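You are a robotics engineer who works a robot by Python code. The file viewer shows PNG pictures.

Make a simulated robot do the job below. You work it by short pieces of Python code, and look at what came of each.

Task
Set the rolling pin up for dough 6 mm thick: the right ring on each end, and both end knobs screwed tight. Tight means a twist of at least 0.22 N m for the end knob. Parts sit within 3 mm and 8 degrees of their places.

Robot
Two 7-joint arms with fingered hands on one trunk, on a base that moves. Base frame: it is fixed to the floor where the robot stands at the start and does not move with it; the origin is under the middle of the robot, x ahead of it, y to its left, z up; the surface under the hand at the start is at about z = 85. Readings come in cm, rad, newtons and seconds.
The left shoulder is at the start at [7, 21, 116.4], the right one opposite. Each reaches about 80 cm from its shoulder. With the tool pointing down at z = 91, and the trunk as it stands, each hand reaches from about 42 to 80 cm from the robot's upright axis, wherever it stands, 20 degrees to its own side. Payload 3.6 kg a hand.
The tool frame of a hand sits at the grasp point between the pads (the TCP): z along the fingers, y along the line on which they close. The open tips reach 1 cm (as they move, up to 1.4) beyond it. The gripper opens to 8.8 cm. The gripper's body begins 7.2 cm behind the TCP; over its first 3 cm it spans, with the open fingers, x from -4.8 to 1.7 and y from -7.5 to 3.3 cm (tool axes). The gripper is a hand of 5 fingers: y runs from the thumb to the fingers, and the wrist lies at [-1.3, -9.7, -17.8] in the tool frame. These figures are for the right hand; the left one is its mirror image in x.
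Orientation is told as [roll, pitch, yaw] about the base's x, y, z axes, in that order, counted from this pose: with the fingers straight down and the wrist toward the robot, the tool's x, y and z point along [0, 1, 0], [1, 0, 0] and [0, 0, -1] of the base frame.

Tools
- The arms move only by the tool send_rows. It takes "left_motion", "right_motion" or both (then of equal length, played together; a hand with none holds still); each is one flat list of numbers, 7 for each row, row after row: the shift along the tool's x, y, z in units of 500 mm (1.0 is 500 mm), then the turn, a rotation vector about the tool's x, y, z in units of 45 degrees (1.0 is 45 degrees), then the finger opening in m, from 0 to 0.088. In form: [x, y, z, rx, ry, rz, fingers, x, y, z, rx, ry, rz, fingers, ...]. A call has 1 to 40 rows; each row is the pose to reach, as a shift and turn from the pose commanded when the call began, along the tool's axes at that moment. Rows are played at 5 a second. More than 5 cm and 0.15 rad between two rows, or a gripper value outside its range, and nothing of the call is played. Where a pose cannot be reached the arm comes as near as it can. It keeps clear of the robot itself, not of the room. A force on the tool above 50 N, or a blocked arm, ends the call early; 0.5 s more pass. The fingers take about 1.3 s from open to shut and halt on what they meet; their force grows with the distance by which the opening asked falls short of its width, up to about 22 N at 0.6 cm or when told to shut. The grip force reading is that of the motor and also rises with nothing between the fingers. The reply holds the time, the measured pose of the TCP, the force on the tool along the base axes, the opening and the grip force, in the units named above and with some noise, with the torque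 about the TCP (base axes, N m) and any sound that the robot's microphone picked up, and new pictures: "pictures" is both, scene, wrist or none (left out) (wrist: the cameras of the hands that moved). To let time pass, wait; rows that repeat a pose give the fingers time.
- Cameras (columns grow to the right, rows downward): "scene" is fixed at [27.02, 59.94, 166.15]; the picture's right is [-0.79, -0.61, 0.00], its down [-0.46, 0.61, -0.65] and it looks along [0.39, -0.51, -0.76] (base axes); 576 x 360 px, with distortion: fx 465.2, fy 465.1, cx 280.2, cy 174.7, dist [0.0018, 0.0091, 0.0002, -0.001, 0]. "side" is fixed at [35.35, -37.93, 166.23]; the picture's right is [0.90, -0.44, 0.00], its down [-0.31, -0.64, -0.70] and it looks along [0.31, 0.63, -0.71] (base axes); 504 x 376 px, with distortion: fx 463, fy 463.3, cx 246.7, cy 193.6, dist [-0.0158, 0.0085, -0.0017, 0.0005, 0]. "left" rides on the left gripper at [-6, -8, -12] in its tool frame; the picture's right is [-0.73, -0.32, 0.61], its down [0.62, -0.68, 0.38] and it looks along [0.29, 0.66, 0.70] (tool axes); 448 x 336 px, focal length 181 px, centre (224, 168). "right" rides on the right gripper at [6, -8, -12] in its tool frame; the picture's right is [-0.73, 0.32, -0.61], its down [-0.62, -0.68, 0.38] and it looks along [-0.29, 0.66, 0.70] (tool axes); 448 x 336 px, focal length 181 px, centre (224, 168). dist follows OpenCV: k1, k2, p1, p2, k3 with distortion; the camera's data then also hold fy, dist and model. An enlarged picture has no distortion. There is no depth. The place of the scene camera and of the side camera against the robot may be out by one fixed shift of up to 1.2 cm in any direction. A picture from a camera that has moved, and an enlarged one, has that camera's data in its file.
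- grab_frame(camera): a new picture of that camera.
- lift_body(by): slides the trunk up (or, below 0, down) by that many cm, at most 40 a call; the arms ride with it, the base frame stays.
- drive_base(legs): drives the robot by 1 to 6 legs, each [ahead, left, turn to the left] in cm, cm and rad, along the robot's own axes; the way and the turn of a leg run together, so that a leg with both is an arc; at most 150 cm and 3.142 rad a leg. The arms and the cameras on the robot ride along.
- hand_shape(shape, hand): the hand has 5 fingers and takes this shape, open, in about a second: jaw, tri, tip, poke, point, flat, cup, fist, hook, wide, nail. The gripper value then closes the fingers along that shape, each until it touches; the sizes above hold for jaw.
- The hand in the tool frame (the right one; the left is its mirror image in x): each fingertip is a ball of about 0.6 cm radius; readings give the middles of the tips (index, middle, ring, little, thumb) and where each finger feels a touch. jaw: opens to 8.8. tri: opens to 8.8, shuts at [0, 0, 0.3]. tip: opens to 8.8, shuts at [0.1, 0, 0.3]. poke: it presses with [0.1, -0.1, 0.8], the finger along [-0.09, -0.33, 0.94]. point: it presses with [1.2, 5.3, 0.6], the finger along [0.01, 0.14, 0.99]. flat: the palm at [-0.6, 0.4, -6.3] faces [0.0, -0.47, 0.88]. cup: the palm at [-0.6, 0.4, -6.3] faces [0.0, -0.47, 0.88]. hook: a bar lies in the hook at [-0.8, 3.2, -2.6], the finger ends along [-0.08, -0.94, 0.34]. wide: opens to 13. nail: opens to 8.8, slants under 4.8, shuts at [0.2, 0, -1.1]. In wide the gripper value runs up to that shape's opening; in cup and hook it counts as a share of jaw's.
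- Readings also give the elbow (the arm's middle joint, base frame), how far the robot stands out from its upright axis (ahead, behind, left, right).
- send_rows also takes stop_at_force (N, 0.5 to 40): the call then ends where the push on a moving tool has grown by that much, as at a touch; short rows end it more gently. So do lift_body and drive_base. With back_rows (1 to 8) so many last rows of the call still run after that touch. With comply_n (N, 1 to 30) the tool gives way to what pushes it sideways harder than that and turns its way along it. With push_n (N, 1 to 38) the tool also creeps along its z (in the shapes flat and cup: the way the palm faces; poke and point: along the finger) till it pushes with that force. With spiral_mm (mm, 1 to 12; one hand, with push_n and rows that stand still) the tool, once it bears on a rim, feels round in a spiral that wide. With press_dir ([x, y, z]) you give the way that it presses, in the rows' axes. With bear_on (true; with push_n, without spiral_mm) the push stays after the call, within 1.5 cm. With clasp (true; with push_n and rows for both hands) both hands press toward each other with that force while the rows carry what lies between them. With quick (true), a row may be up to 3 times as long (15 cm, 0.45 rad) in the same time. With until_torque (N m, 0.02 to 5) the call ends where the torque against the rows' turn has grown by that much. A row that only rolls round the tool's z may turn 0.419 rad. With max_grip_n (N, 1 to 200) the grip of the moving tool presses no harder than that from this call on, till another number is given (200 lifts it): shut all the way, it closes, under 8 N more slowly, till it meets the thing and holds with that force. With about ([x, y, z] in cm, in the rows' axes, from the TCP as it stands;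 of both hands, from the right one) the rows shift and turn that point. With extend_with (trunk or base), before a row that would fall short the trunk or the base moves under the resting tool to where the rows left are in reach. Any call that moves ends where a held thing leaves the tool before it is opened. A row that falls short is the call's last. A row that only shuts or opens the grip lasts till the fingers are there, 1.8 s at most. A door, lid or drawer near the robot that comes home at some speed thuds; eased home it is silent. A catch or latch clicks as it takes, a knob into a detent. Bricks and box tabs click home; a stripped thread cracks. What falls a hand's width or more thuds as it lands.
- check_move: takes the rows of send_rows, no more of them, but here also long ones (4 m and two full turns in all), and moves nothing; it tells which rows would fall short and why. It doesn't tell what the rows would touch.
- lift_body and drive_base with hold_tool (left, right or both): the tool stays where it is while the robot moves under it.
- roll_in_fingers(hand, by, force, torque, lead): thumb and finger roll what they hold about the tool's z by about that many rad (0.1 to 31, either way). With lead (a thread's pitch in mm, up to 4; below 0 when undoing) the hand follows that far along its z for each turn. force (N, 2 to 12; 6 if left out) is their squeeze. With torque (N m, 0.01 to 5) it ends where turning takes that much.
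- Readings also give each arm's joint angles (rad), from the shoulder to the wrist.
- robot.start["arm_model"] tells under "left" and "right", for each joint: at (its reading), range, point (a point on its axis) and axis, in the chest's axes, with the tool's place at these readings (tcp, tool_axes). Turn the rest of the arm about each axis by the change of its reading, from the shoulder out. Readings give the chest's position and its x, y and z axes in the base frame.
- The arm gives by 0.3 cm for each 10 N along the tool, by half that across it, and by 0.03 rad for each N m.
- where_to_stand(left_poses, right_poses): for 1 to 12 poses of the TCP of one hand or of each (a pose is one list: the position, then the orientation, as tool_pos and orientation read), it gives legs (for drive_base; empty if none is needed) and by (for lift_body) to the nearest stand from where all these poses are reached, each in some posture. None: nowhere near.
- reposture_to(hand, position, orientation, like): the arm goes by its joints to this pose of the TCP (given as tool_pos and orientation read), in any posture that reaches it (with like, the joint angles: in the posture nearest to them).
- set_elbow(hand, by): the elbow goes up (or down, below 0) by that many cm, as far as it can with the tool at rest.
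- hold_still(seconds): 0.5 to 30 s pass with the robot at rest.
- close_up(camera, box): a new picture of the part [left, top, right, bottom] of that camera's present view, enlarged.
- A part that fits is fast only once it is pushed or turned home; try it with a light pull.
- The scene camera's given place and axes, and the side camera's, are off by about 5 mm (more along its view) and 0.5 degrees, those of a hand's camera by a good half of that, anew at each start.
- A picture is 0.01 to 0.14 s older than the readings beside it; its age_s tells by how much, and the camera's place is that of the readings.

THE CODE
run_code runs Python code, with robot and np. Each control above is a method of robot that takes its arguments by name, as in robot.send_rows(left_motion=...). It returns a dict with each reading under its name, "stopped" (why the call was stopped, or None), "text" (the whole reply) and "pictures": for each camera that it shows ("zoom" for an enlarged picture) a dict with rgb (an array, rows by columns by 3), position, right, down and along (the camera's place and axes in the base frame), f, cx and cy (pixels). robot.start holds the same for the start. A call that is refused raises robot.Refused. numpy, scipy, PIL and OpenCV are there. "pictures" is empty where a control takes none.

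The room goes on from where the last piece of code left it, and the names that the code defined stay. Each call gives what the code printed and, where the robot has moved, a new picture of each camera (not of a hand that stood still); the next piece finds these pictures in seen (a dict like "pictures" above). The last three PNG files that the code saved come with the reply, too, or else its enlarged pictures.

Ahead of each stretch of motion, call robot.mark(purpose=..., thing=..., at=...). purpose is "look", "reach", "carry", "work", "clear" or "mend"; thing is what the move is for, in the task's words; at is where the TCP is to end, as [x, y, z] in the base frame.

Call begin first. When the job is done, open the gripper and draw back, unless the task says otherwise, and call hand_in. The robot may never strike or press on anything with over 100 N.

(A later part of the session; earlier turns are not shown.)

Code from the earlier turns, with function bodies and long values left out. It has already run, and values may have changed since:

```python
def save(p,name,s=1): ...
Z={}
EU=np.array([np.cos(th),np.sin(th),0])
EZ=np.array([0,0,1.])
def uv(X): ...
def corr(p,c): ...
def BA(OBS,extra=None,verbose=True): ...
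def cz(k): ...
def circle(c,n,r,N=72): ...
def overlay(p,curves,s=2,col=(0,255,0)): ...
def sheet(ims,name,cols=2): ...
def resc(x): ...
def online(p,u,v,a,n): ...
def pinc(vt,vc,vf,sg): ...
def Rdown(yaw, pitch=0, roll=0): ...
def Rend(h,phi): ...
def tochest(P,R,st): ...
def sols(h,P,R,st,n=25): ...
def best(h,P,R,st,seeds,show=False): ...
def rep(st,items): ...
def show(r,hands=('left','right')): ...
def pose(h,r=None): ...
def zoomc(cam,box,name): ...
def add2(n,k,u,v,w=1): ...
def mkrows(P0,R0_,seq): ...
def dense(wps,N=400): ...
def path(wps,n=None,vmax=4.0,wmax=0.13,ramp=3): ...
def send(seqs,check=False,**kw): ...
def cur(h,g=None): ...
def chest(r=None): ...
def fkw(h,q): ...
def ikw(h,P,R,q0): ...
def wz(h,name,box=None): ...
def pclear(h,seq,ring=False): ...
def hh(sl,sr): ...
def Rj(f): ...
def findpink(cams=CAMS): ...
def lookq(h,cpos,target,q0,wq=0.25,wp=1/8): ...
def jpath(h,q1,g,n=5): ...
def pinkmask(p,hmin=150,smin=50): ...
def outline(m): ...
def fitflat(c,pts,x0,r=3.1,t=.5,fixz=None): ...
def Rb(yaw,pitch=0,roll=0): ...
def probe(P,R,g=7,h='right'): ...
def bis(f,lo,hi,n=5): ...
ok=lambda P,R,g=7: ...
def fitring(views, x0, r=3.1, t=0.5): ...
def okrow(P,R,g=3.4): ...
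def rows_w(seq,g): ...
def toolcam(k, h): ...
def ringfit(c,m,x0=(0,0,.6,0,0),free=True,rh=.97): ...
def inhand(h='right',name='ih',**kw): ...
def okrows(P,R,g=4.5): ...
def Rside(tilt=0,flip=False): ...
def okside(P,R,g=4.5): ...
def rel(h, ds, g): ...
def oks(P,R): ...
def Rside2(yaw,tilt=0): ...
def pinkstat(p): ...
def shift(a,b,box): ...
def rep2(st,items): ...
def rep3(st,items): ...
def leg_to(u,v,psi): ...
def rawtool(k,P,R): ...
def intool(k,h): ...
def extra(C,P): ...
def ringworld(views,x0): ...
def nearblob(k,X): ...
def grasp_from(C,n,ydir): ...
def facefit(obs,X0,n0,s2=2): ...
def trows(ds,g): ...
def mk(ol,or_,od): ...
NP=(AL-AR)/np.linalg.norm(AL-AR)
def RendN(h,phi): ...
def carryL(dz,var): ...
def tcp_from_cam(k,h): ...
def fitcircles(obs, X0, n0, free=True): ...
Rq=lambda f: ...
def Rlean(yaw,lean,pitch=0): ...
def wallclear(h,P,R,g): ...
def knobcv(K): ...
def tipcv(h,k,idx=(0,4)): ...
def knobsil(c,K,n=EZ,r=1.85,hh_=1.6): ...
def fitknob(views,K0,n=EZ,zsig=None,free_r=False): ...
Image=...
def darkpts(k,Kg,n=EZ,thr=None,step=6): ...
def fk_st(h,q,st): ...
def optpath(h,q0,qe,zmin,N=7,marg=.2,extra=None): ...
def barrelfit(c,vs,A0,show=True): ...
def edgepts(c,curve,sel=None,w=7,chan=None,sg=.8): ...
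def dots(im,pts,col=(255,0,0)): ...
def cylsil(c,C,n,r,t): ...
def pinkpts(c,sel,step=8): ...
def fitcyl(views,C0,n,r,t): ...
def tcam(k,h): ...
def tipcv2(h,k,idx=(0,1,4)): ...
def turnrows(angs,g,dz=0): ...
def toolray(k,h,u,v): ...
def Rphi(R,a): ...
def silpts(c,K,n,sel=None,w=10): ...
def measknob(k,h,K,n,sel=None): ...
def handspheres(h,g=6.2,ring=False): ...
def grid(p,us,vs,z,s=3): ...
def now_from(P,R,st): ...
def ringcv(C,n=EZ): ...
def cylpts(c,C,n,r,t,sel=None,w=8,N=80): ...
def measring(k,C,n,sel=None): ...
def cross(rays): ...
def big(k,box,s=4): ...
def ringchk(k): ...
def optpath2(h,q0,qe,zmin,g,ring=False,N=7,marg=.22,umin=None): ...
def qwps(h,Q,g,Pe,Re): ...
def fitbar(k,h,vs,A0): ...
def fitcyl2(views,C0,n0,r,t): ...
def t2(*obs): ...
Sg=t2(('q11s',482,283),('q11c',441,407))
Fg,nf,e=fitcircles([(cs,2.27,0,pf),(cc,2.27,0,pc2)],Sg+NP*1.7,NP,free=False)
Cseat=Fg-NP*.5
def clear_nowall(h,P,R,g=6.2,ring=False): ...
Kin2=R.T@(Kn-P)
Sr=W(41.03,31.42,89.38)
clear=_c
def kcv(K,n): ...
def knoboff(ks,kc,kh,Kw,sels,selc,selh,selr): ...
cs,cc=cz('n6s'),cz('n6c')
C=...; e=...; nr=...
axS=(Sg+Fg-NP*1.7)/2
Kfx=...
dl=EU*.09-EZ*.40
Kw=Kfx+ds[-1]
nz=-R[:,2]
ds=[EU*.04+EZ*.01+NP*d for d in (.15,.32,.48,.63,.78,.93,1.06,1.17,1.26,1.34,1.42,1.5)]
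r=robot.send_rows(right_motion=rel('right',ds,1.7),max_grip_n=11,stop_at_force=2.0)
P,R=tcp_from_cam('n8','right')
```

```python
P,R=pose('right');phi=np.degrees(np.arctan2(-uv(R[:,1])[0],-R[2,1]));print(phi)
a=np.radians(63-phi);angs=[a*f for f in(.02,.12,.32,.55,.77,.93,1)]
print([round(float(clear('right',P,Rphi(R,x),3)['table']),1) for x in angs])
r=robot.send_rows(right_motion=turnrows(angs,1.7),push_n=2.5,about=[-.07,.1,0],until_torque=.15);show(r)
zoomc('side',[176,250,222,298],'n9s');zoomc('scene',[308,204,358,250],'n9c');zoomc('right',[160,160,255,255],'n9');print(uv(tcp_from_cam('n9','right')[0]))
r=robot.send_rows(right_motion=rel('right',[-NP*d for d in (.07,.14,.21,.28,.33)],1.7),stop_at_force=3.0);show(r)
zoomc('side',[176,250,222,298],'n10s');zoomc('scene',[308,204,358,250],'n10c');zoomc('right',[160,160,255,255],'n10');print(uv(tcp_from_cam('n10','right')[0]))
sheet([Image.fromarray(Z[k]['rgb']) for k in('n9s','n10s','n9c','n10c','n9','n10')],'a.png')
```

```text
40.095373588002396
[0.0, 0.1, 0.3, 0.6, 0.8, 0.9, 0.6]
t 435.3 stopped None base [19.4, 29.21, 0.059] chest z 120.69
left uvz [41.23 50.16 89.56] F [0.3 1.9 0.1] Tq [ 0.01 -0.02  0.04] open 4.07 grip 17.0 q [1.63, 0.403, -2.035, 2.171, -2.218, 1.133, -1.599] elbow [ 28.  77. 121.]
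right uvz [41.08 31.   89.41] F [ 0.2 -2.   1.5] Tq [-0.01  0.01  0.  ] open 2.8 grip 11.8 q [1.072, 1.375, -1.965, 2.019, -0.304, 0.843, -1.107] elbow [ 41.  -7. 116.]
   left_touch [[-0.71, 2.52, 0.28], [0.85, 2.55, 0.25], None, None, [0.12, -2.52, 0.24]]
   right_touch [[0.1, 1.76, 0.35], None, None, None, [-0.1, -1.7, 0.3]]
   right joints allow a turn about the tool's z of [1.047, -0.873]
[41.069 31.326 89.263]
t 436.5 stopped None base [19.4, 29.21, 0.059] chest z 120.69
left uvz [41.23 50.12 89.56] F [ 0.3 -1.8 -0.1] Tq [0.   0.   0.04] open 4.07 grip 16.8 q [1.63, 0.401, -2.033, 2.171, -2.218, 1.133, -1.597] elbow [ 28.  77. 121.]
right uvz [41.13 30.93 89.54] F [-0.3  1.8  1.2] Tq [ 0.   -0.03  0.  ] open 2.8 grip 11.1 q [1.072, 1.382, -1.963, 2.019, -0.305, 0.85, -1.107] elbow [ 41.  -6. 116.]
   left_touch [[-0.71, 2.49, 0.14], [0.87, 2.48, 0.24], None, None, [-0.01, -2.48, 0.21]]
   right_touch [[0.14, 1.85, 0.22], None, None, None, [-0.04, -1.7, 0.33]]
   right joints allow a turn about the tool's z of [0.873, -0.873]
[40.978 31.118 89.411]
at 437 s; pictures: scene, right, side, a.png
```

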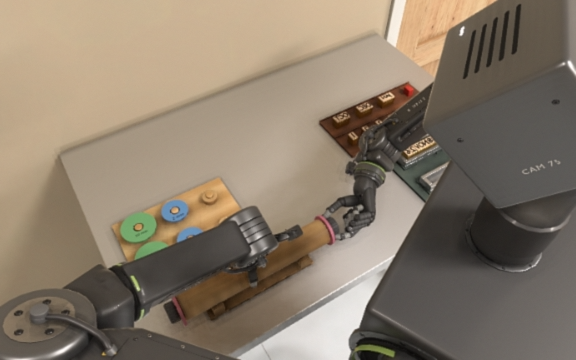

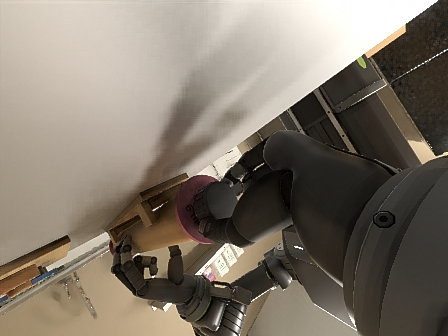

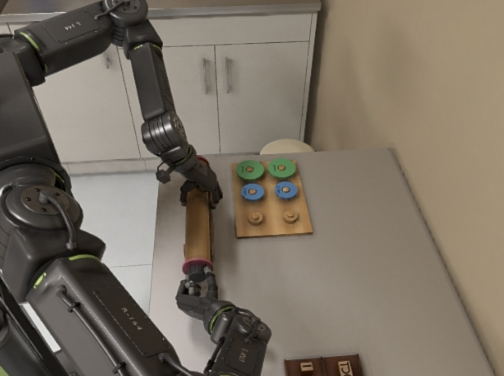

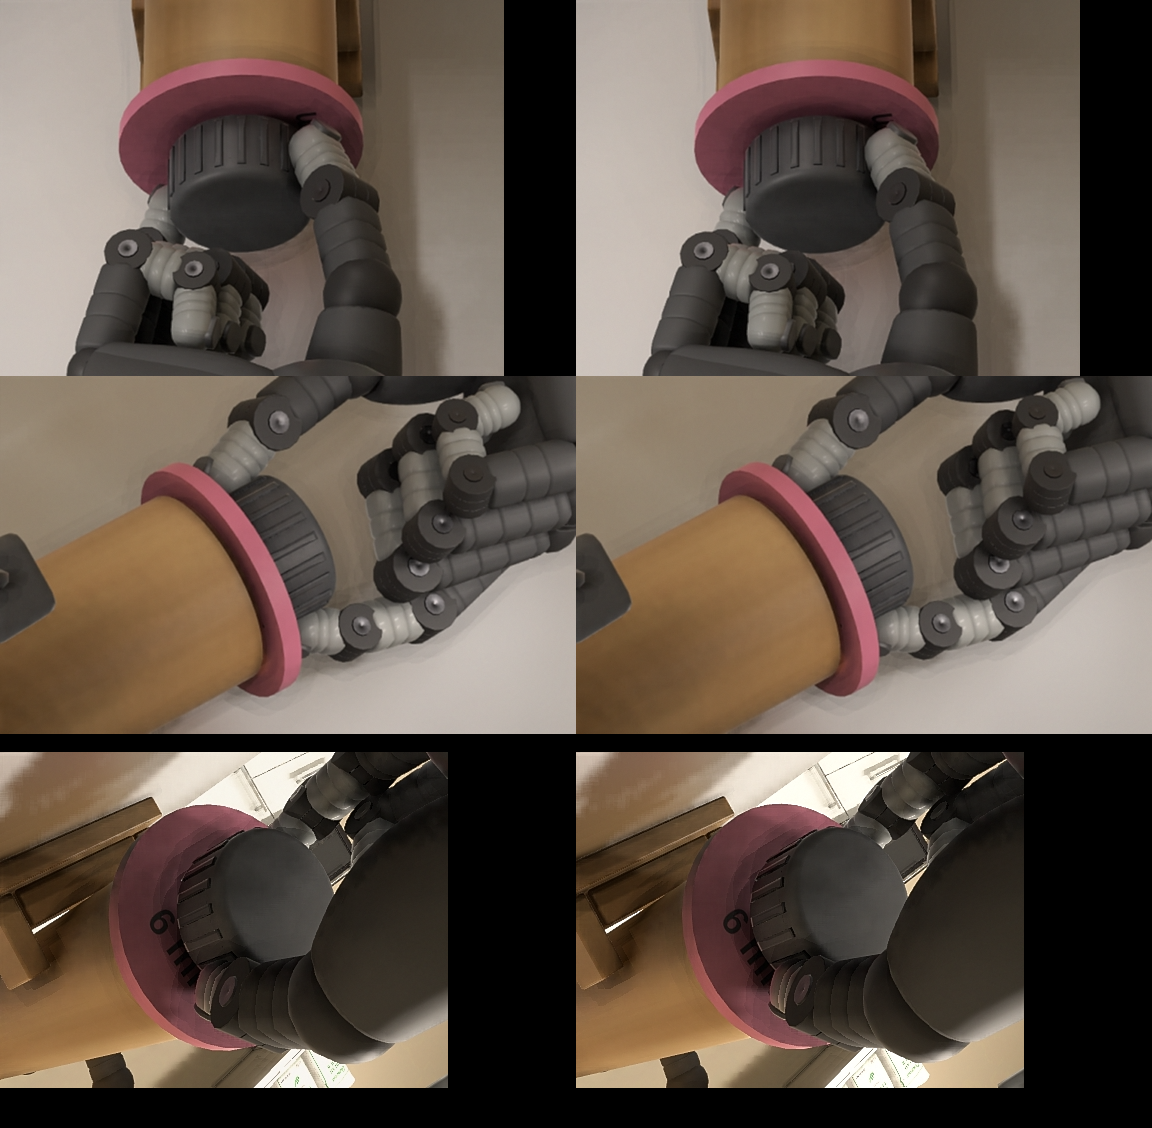

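```python
r=robot.roll_in_fingers(hand='right',by=15.5,force=8,lead=1.5,torque=.07);show(r);print(r['right_fingertips'])
zoomc('side',[176,250,222,298],'n11s');zoomc('scene',[308,204,358,250],'n11c');zoomc('right',[160,160,255,255],'n11');print(uv(tcp_from_cam('n11','right')[0]))
save(Z['n11s'],'a.png',2);save(Z['n11c'],'b.png',2);save(Z['n11'],'c.png',2)
```

```text
t 480.3 stopped the twist at the wrist rose to the torque asked for base [19.4, 29.21, 0.059] chest z 120.69
left uvz [41.08 50.04 89.49] F [-0.  -0.2 -0.1] Tq [-0.05 -0.01 -0.02] open 4.04 grip 16.7 q [1.63, 0.403, -2.035, 2.173, -2.22, 1.133, -1.597] elbow [ 28.  77. 121.]
right uvz [41.08 31.24 89.4 ] F [ 0.7  0.7 -0.6] Tq [-0.01 -0.01 -0.02] open 3.86 grip 0.0 q [1.068, 1.374, -1.962, 2.018, -0.304, 0.843, -1.105] elbow [ 41.  -6. 115.]
   left_touch [[-0.69, 2.48, 0.25], [0.85, 2.53, 0.27], None, None, [-0.09, -2.46, 0.28]]
   fingers rolled 15.149
   strokes 22
[[-0.05, 2.71, 0.3], [-0.63, -0.22, -4.32], [-2.1, -0.5, -5.02], [-3.12, -0.66, -5.39], [0.0, -2.63, 0.23]]
[41.05  31.362 89.221]
at 480 s; pictures: scene, right, side, a.png, b.png, c.png
```

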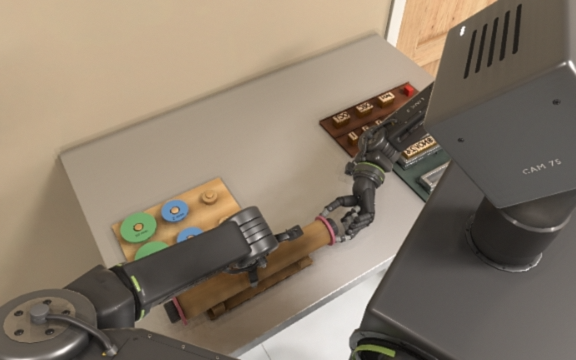

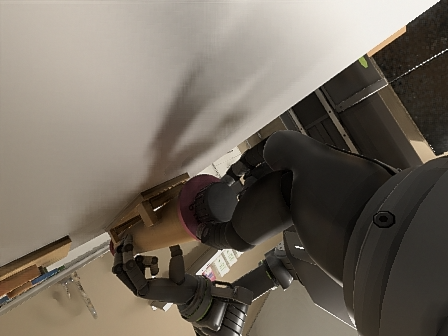

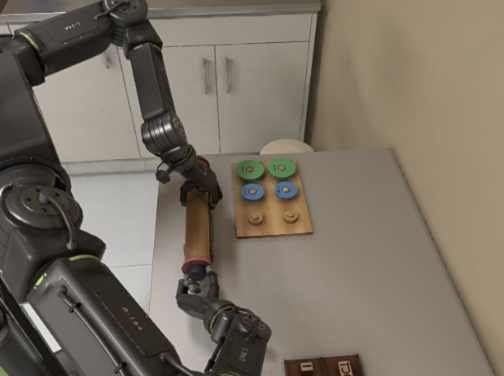

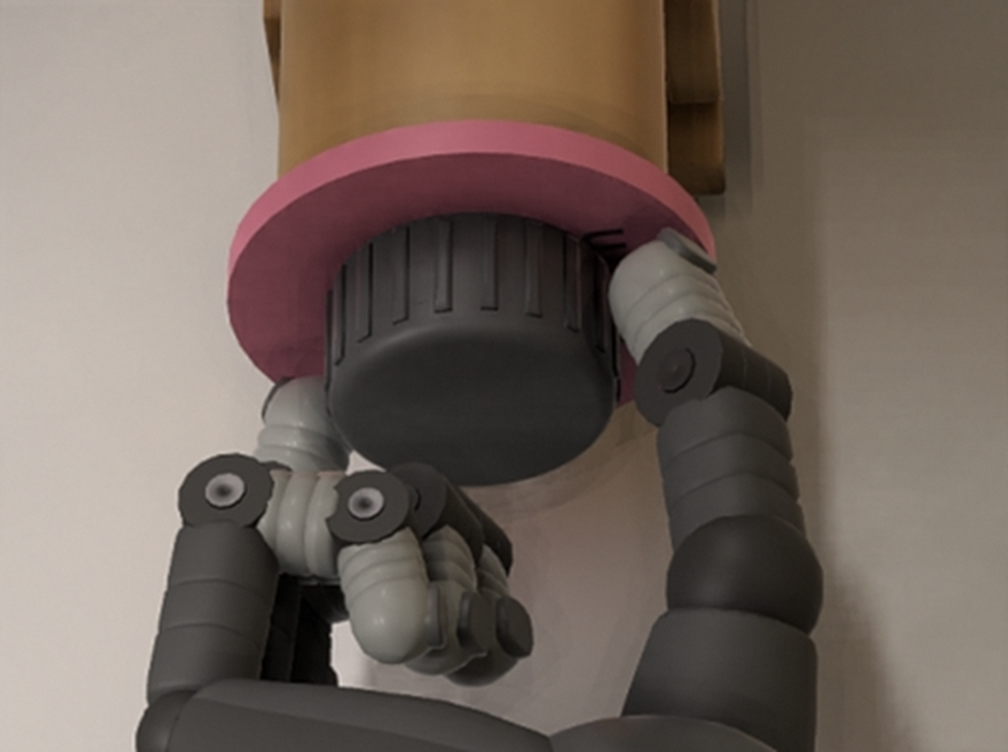

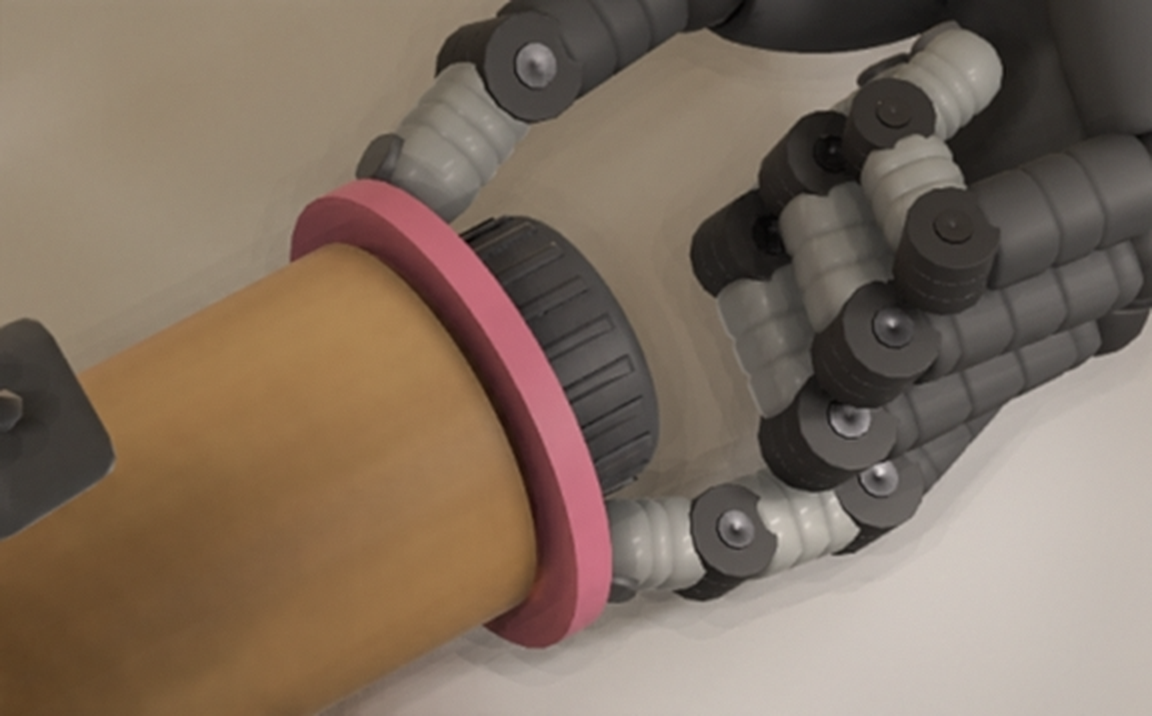

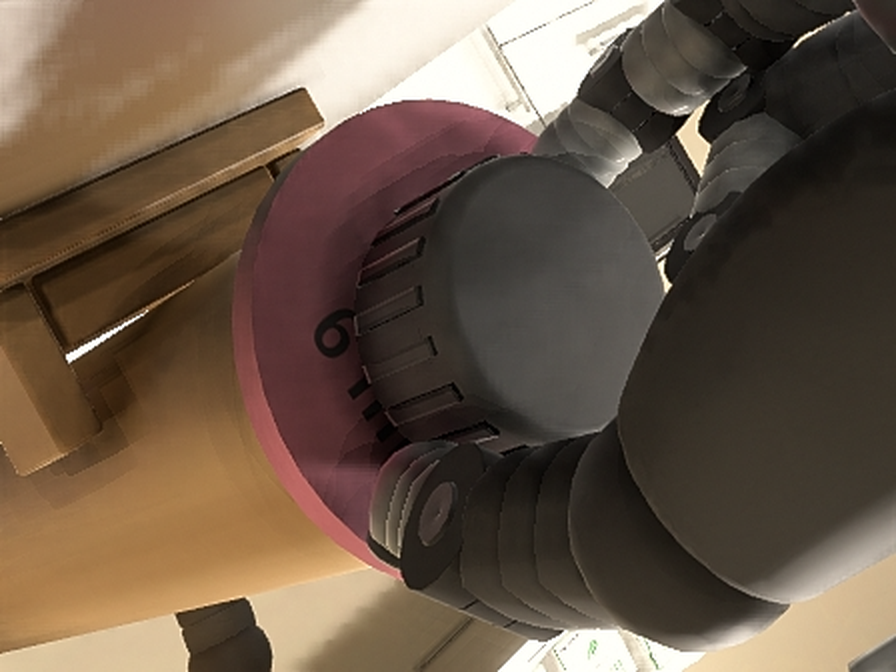

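```python
cs,cc=cz('n11s'),cz('n11c');C=Cseat
for w in (10,5):
    ps=cylpts(cs,C,-NP,3.1,.5,lambda x,y:y<225 or (x<300 and y<360),w);pc=cylpts(cc,C,-NP,3.1,.5,lambda x,y:y<250 and x<350 or y>610 or (x-y*.5>230 and 260<y<470),w)
    C,nr,e=fitcyl2([(cs,ps),(cc,pc)],C,-NP,3.1,.5)
K=C-NP*1.6+EZ*.07
for w in(12,5):
    ps=silpts(cs,K,-NP,lambda x,y:(x<400 and y<380) or (y>400 and x>450),w);pc=silpts(cc,K,-NP,lambda x,y:x>505 and y<470 and x-y*.55>360,w);K=fitknob([(cs,ps),(cc,pc)],K,-NP)
print('ring',uv(C),uv(nr),e,'knob top - ring face',uv(K-C))
dots(overlay(cc,kcv(K,-NP)+ringcv(C,nr)),pc).save('a.png')
gap=(C-K)@NP-1.62;print('gap',gap)
if abs(gap)<.15:
    P,R=pose('right');phi=np.degrees(np.arctan2(-uv(R[:,1])[0],-R[2,1]));a=np.radians(39-phi)
    rows=turnrows([a*f for f in(.1,.38,.7,.93,1,1)],3.9)
    rows+=[0,0,0,0,0,a/(np.pi/4),.034]+[0,0,0,0,0,a/(np.pi/4),.02]*3
    r=robot.send_rows(right_motion=rows,left_motion=trows([[0,0,0]]*10,2.8),max_grip_n=200,);show(r);print(r['right_fingertips'])
    zoomc('right',[160,160,255,255],'n12');zoomc('scene',[308,204,358,250],'n12c');save(Z['n12'],'b.png',2);save(Z['n12c'],'c.png',2)
```

```text
knob [40.895 30.813 89.067] r,h [1.837 1.601] rms 0.046
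knob [40.886 30.822 89.08 ] r,h [1.844 1.604] rms 0.032
ring [40.862 32.548 89.027] [-0.005 -1.    -0.009] 0.012 knob top - ring face [ 0.024 -1.727  0.054]
gap 0.10641883402463082
t 483.6 stopped None base [19.4, 29.21, 0.059] chest z 120.69
left uvz [41.09 50.05 89.47] F [-0.5  0.5 -0.5] Tq [-0.02 -0.02  0.  ] open 3.88 grip 21.9 q [1.63, 0.403, -2.035, 2.173, -2.22, 1.133, -1.599] elbow [ 28.  77. 121.]
right uvz [41.12 31.2  89.4 ] F [ 0.1 -1.3 -1.1] Tq [0.   0.05 0.01] open 2.68 grip 21.4 q [1.066, 1.468, -1.944, 2.178, -0.545, 0.562, -1.232] elbow [ 39.  -8. 117.]
   left_mean force [-0.23, 0.66, 0.08]
   left_touch [[-0.64, 2.43, 0.29], [0.7, 2.56, 0.3], None, None, [0.0, -2.51, 0.16]]
   right_mean force [0.11, -0.08, 0.01]
   right_touch [[0.15, 1.82, 0.34], None, None, None, [-0.08, -1.67, 0.15]]
   left joints allow a turn about the tool's z of [0.698, -1.92]
   right joints allow a turn about the tool's z of [1.396, -0.524]
[[0.21, 2.06, 0.26], [-0.68, -0.13, -4.87], [-2.12, -0.53, -5.32], [-3.04, -0.65, -5.85], [0.1, -1.99, 0.18]]
at 484 s; pictures: scene, right, side, a.png, b.png, c.png
```

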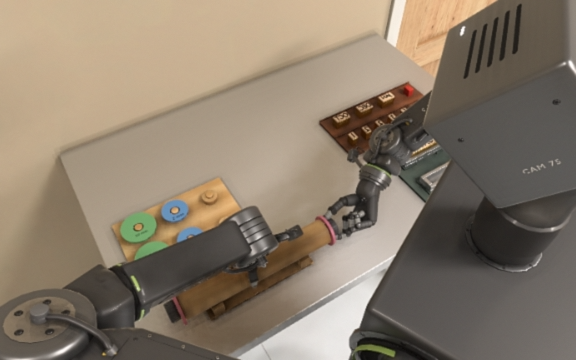

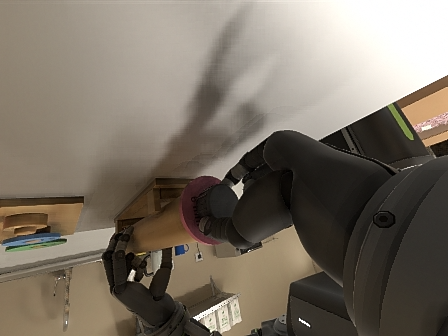

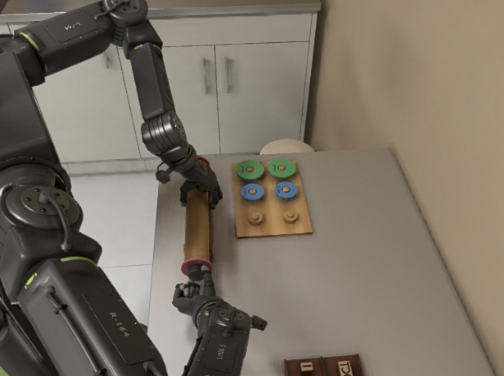

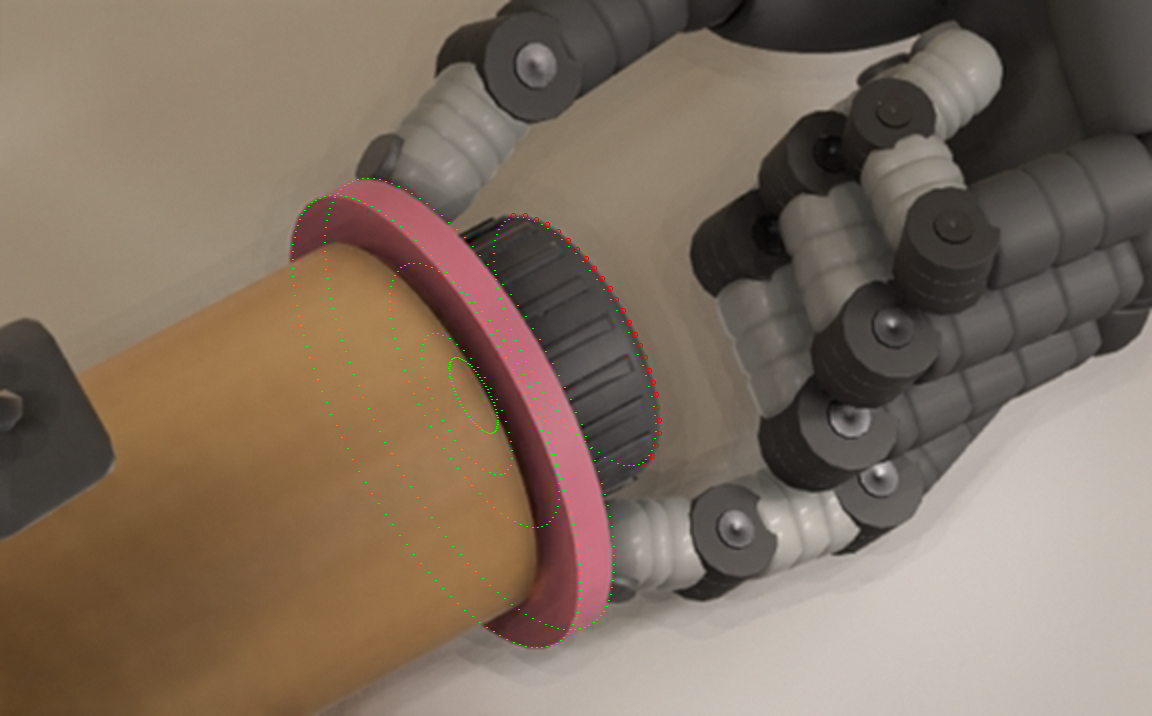

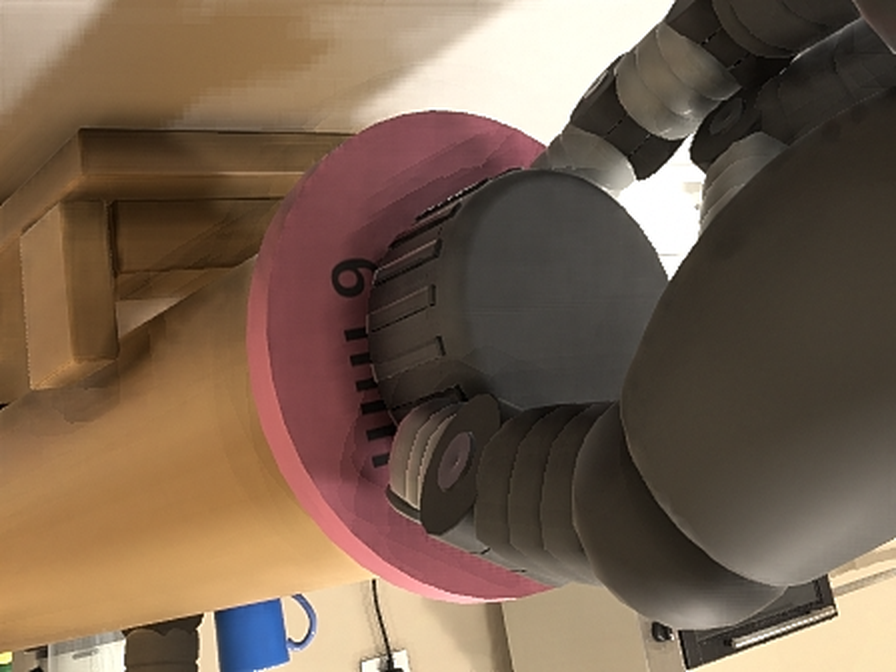

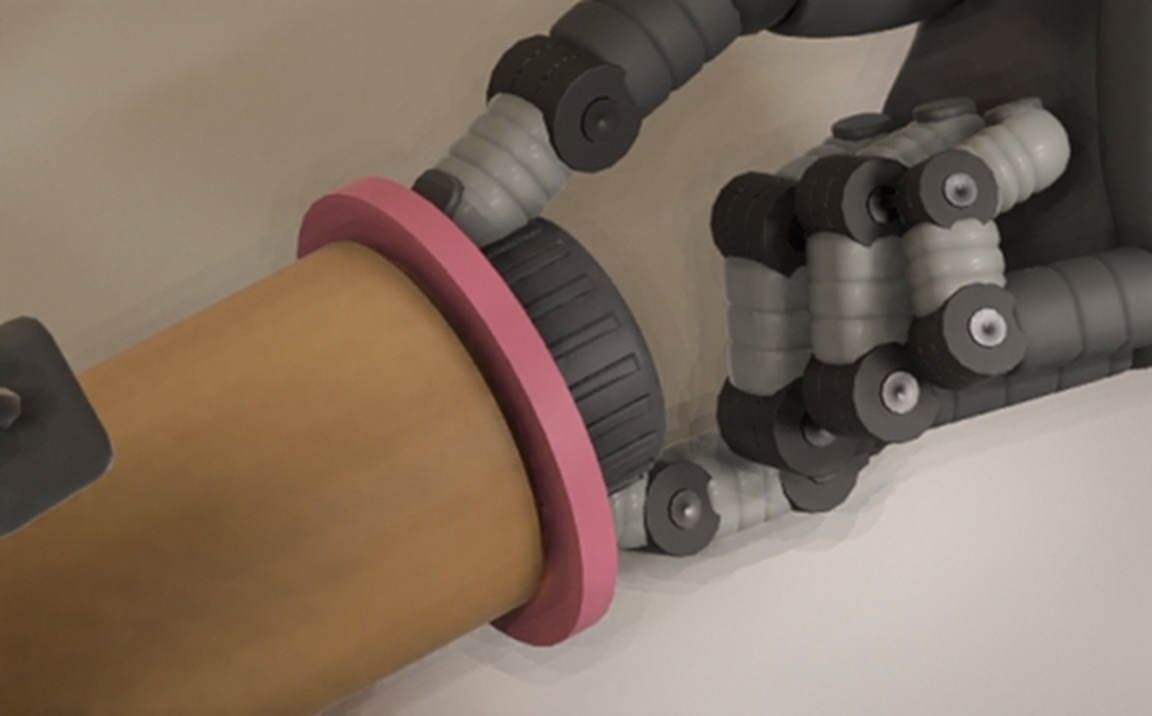

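```python
def phiof(h):
    P,R=pose(h);return np.degrees(np.arctan2(-uv(R[:,1])[0],-R[2,1]))
a=np.radians(64-phiof('right'));print(a)
angs=list(np.linspace(0,a,11)[1:])
r=robot.send_rows(right_motion=turnrows(angs,2.0),until_torque=.34);show(r);print(r['right_fingertips'],phiof('right'))
zoomc('right',[160,160,255,255],'n13');zoomc('side',[176,250,222,298],'n13s');save(Z['n13'],'b.png',2);save(Z['n13s'],'c.png',2)
```

```text
0.4342144776287837
t 487.0 stopped None base [19.4, 29.21, 0.059] chest z 120.69
left uvz [41.05 50.04 89.47] F [-0.6  0.3  0. ] Tq [ 0.   -0.01 -0.09] open 3.87 grip 22.0 q [1.63, 0.403, -2.035, 2.171, -2.218, 1.131, -1.602] elbow [ 28.  77. 121.]
right uvz [41.   31.31 89.46] F [-1.2 -0.6  2.4] Tq [-0.02  0.08  0.01] open 2.88 grip 22.1 q [1.033, 1.372, -1.922, 2.012, -0.309, 0.859, -1.082] elbow [ 41.  -6. 115.]
   left_touch [[-0.67, 2.47, 0.34], [0.69, 2.49, 0.3], None, None, [-0.17, -2.49, 0.23]]
   right_touch [[0.72, 1.69, 0.42], None, None, None, [0.39, -1.61, 0.2]]
   right joints allow a turn about the tool's z of [0.873, -0.873]
[[0.85, 1.86, 0.37], [-0.68, -0.13, -4.87], [-2.14, -0.41, -5.48], [-3.09, -0.46, -5.92], [0.37, -2.0, 0.22]] 63.87310179518473
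at 487 s; pictures: scene, right, side, b.png, c.png
```

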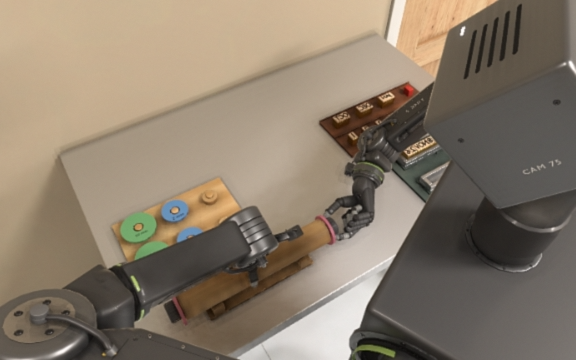

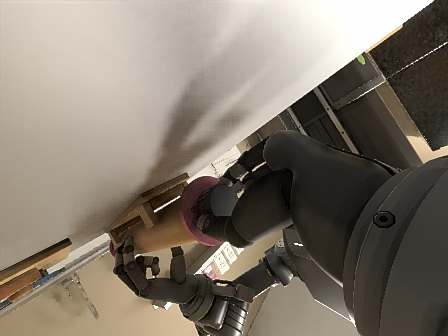

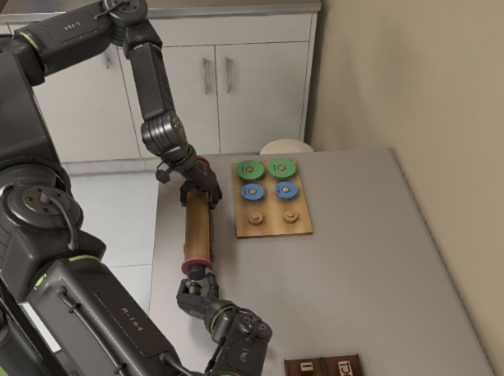

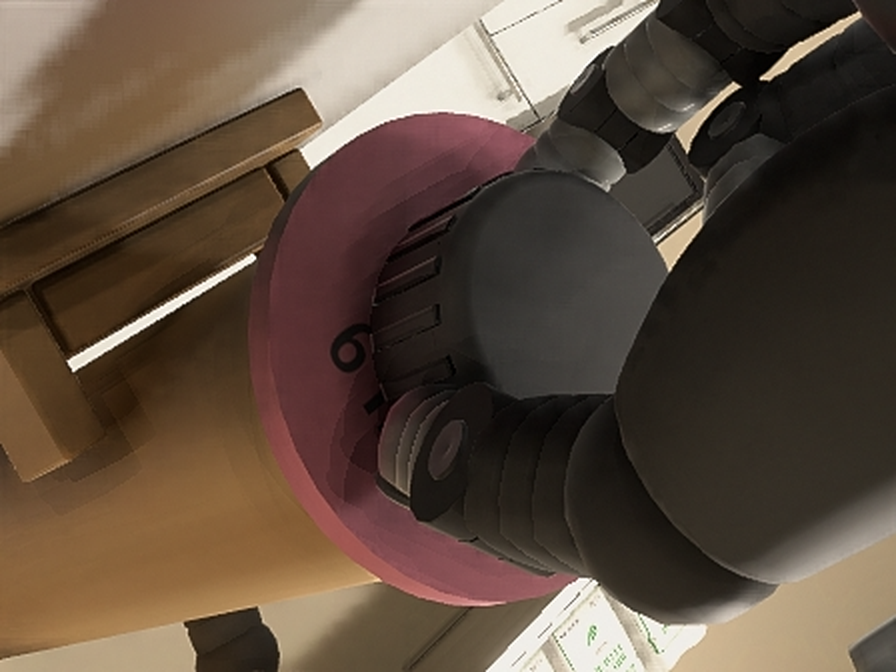

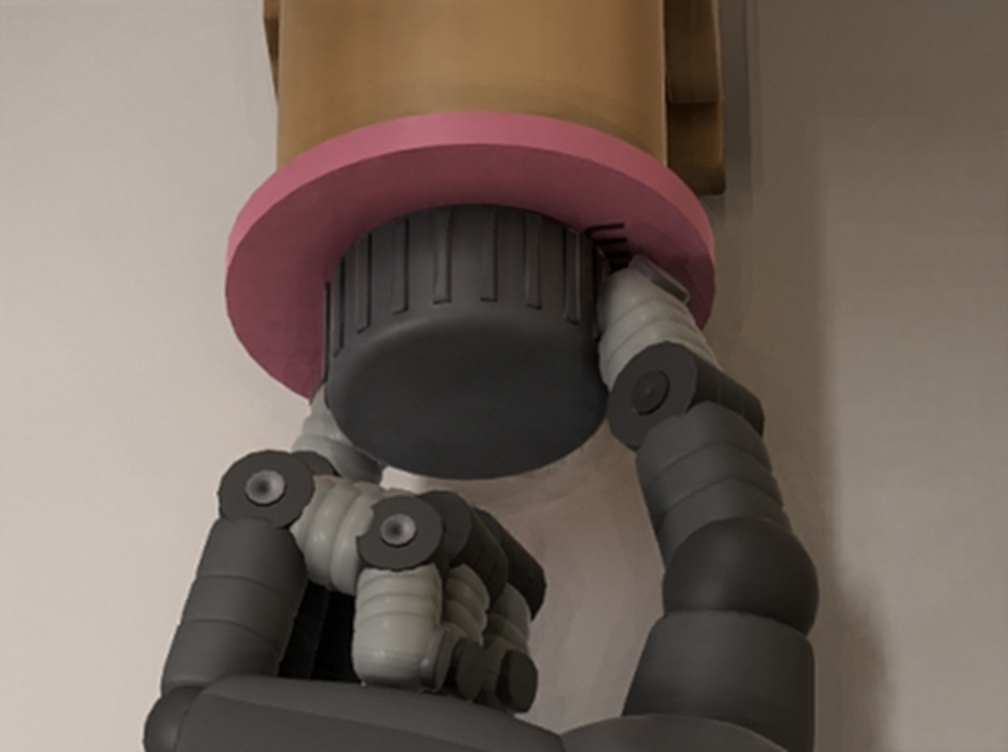

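```python
r=robot.hold_still(seconds=.8);show(r);print(uv(r['left_mean force']),uv(r['right_mean force']),r['right_fingertips'])
zoomc('scene',[305,180,400,260],'n14c');zoomc('side',[160,245,280,376],'n14s');zoomc('right',[100,60,330,290],'n14')
save(Z['n14c'],'a.png',2);save(Z['n14s'],'b.png',2);save(Z['n14'],'c.png',2)
```

```text
t 488.1 stopped None base [19.4, 29.21, 0.059] chest z 120.69
left uvz [41.05 49.99 89.69] F [-0.2 -0.2 -0.5] Tq [-0.02  0.19 -0.1 ] open 3.87 grip 22.3 q [1.632, 0.403, -2.033, 2.171, -2.21, 1.131, -1.606] elbow [ 28.  77. 121.]
right uvz [41.16 31.14 89.4 ] F [ 1.2 -0.1  1.3] Tq [-0.01 -0.19 -0.01] open 2.47 grip 18.9 q [1.031, 1.372, -1.92, 2.011, -0.309, 0.855, -1.086] elbow [ 41.  -6. 115.]
   left_mean force [-0.33, 0.79, 0.58]
   left_touch [[-0.71, 2.49, 0.27], [0.71, 2.54, 0.36], None, None, [0.03, -2.39, 0.19]]
   right_mean force [0.44, 0.2, -0.1]
   right_touch [[-0.1, 1.68, 0.31], None, None, None, [0.04, -1.58, 0.11]]
[-0.593  0.617  0.58 ] [ 0.338  0.346 -0.1  ] [[0.08, 2.02, 0.27], [-0.68, -0.13, -4.87], [-2.14, -0.41, -5.48], [-3.09, -0.46, -5.92], [0.06, -2.01, 0.19]]
at 488 s; pictures: scene, side, a.png, b.png, c.png
```

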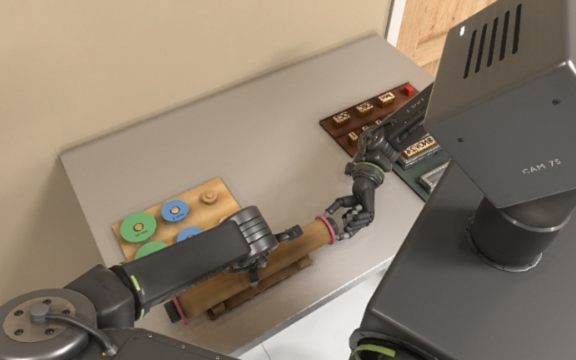

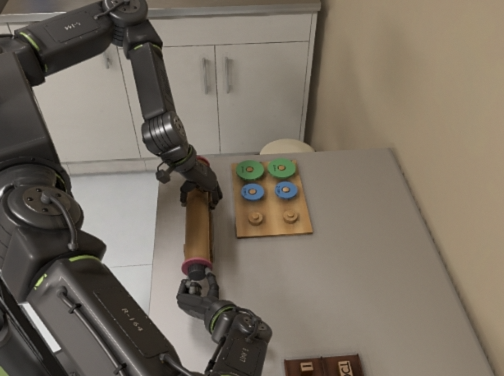

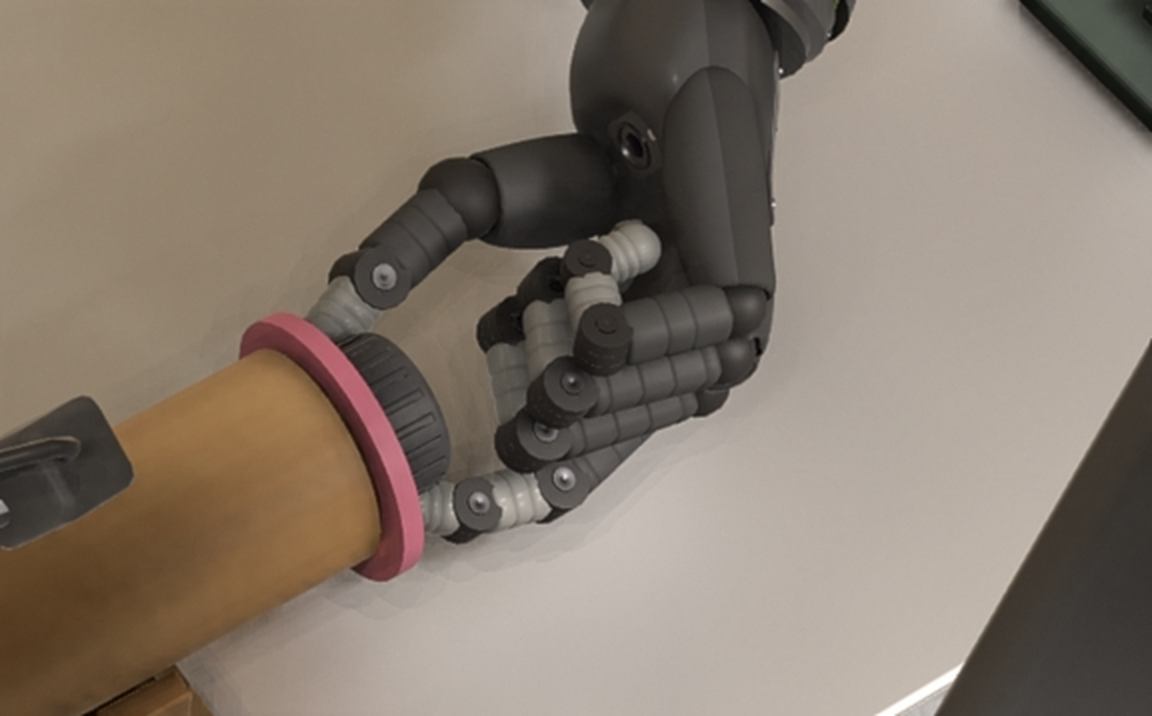

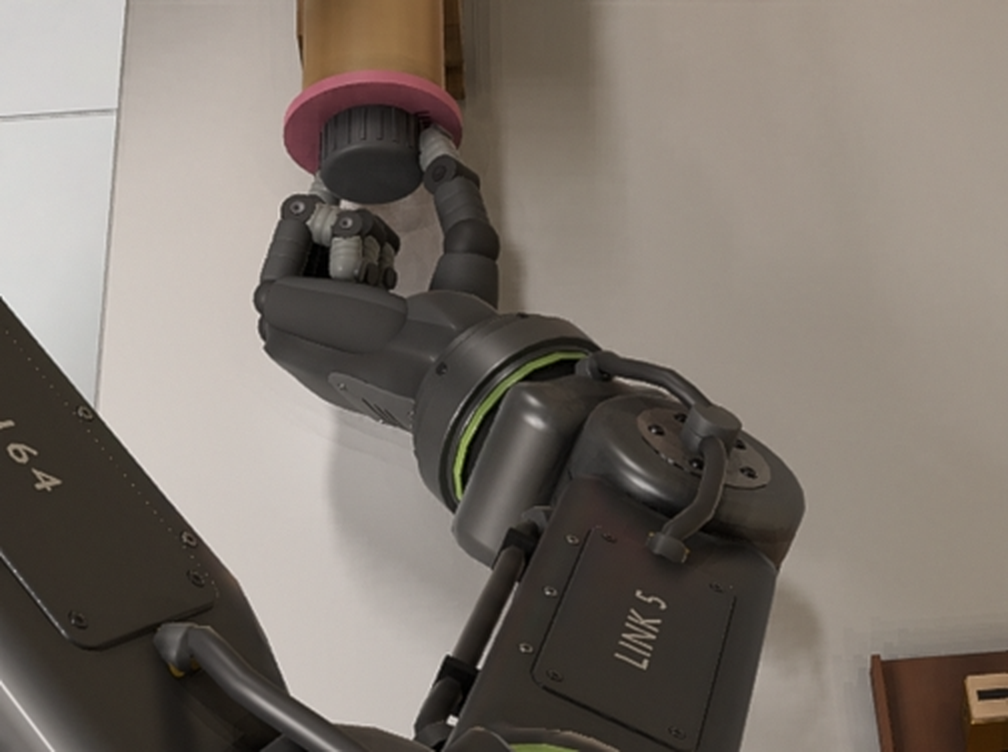

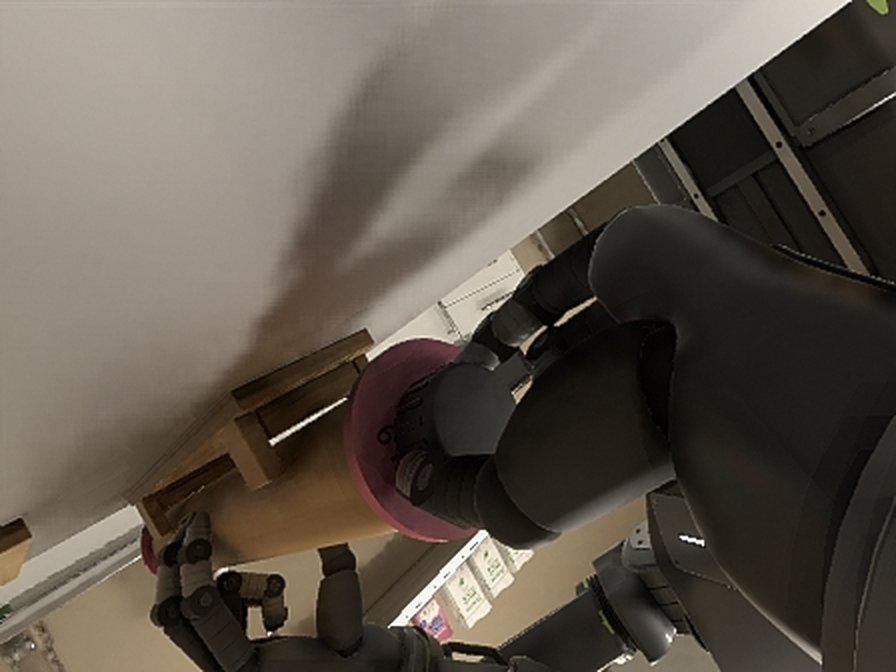

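```python
zoomc('right',[165,160,255,255],'n15');P,R=tcp_from_cam('n15','right');print(uv(P))
Kh,im=measknob('n15','right',P+R@np.array([-.1,0,-.3]),-R[:,2],lambda x,y:y<290 or x<370 and y<380)
c=cz('n15');C=Kh+NP*1.65
for w in(12,5):
    pp=cylpts(c,C,-NP,3.1,.5,lambda x,y:x<500 and (y<150 or x<330 or y>560),w);C,e=fitcyl([(c,pp)],C,-NP,3.1,.5)
print('ring face in tool',R.T@(C+EZ*.07-P),e)
dots(im,pp).save('a.png')
P,R=tcp_from_cam('n11','right');Kh,im=measknob('n11','right',P+R@np.array([-.1,0,-.4]),-R[:,2],lambda x,y:y<290 or x<400 and y<410 or y>400 and 520<x<600);im.save('b.png')
```

```text
[40.968 31.389 89.191]
knob [41.909 29.72  89.423] r,h [1.846 1.6  ] rms 0.087
knob [42.147 29.446 89.463] r,h [1.849 1.6  ] rms 0.04
knob top in tool [ 0.281 -1.182 -1.94 ]
ring face in tool [-0.449  0.102  1.174] 0.039
knob [41.243 30.482 89.301] r,h [1.84  1.603] rms 0.107
knob [41.03  30.71  89.337] r,h [1.849 1.601] rms 0.037
knob top in tool [-0.11  -0.037 -0.652]
at 488 s; pictures: a.png, b.png
```

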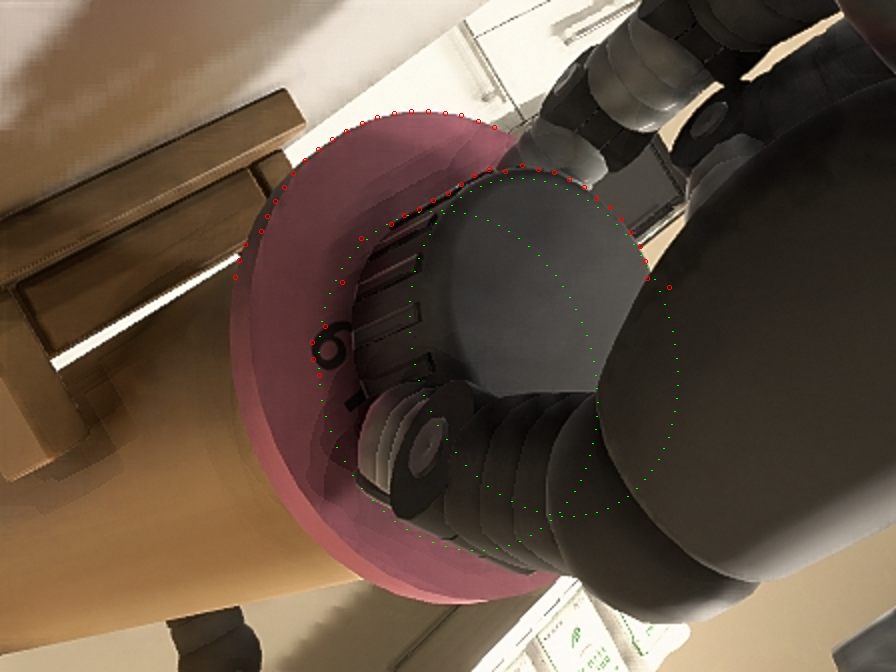

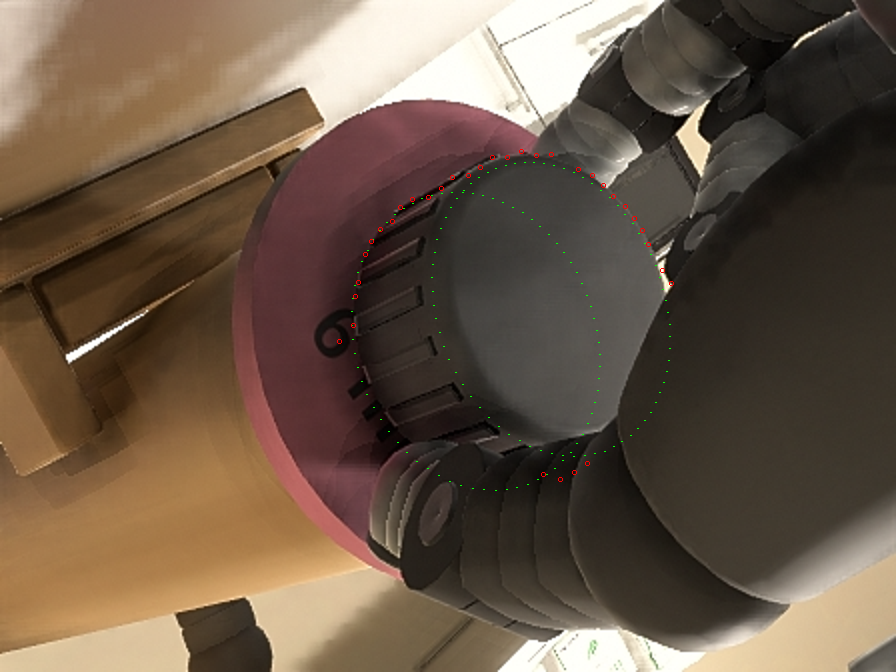

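```python
a=np.radians(39-phiof('right'))
rows=turnrows([1e-6,1e-6]+[a*f for f in(.12,.42,.75,.95,1,1)],4.1)
r=robot.send_rows(right_motion=rows,about=[-.2,0,0]);show(r);print(r['right_fingertips'],phiof('right'))
zoomc('right',[170,160,255,255],'n16');zoomc('side',[176,250,222,298],'n16s');zoomc('scene',[308,204,358,250],'n16c')
P,R=tcp_from_cam('n16','right');print(uv(P))
def endcv(K,n): return [circle(K-n*.07,n,1.72),circle(K-n*1.65,n,1.82)]+ringcv(K-n*1.65-EZ*.06,n)[:2]
overlay(cz('n16'),endcv(P+R@np.array([0,0,-.5]),-R[:,2])+tipcv2('right','n16',(0,4))).save('a.png');save(Z['n16s'],'b.png',2);save(Z['n16c'],'c.png',2)
```

```text
t 491.3 stopped None base [19.4, 29.21, 0.059] chest z 120.69
left uvz [41.05 50.12 89.52] F [-0.3 -0.3  0.2] Tq [ 0.04 -0.   -0.03] open 3.83 grip 21.6 q [1.63, 0.403, -2.035, 2.173, -2.222, 1.133, -1.597] elbow [ 27.  77. 121.]
right uvz [41.1  31.28 89.56] F [-0.4 -0.1 -1.5] Tq [-0.    0.01 -0.01] open 4.19 grip 0.0 q [1.03, 1.471, -1.902, 2.183, -0.56, 0.56, -1.211] elbow [ 39.  -8. 117.]
   left_touch [[-0.75, 2.51, 0.29], [0.73, 2.54, 0.3], None, None, [-0.08, -2.54, 0.16]]
   right joints allow a turn about the tool's z of [1.396, -0.524]
[[0.03, 2.74, 0.24], [-0.73, -0.31, -4.0], [-2.09, -0.5, -4.74], [-3.05, -0.58, -5.31], [0.04, -2.75, 0.22]] 39.23590418785503
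[41.038 31.335 89.338]
at 491 s; pictures: scene, right, side, a.png, b.png, c.png
```

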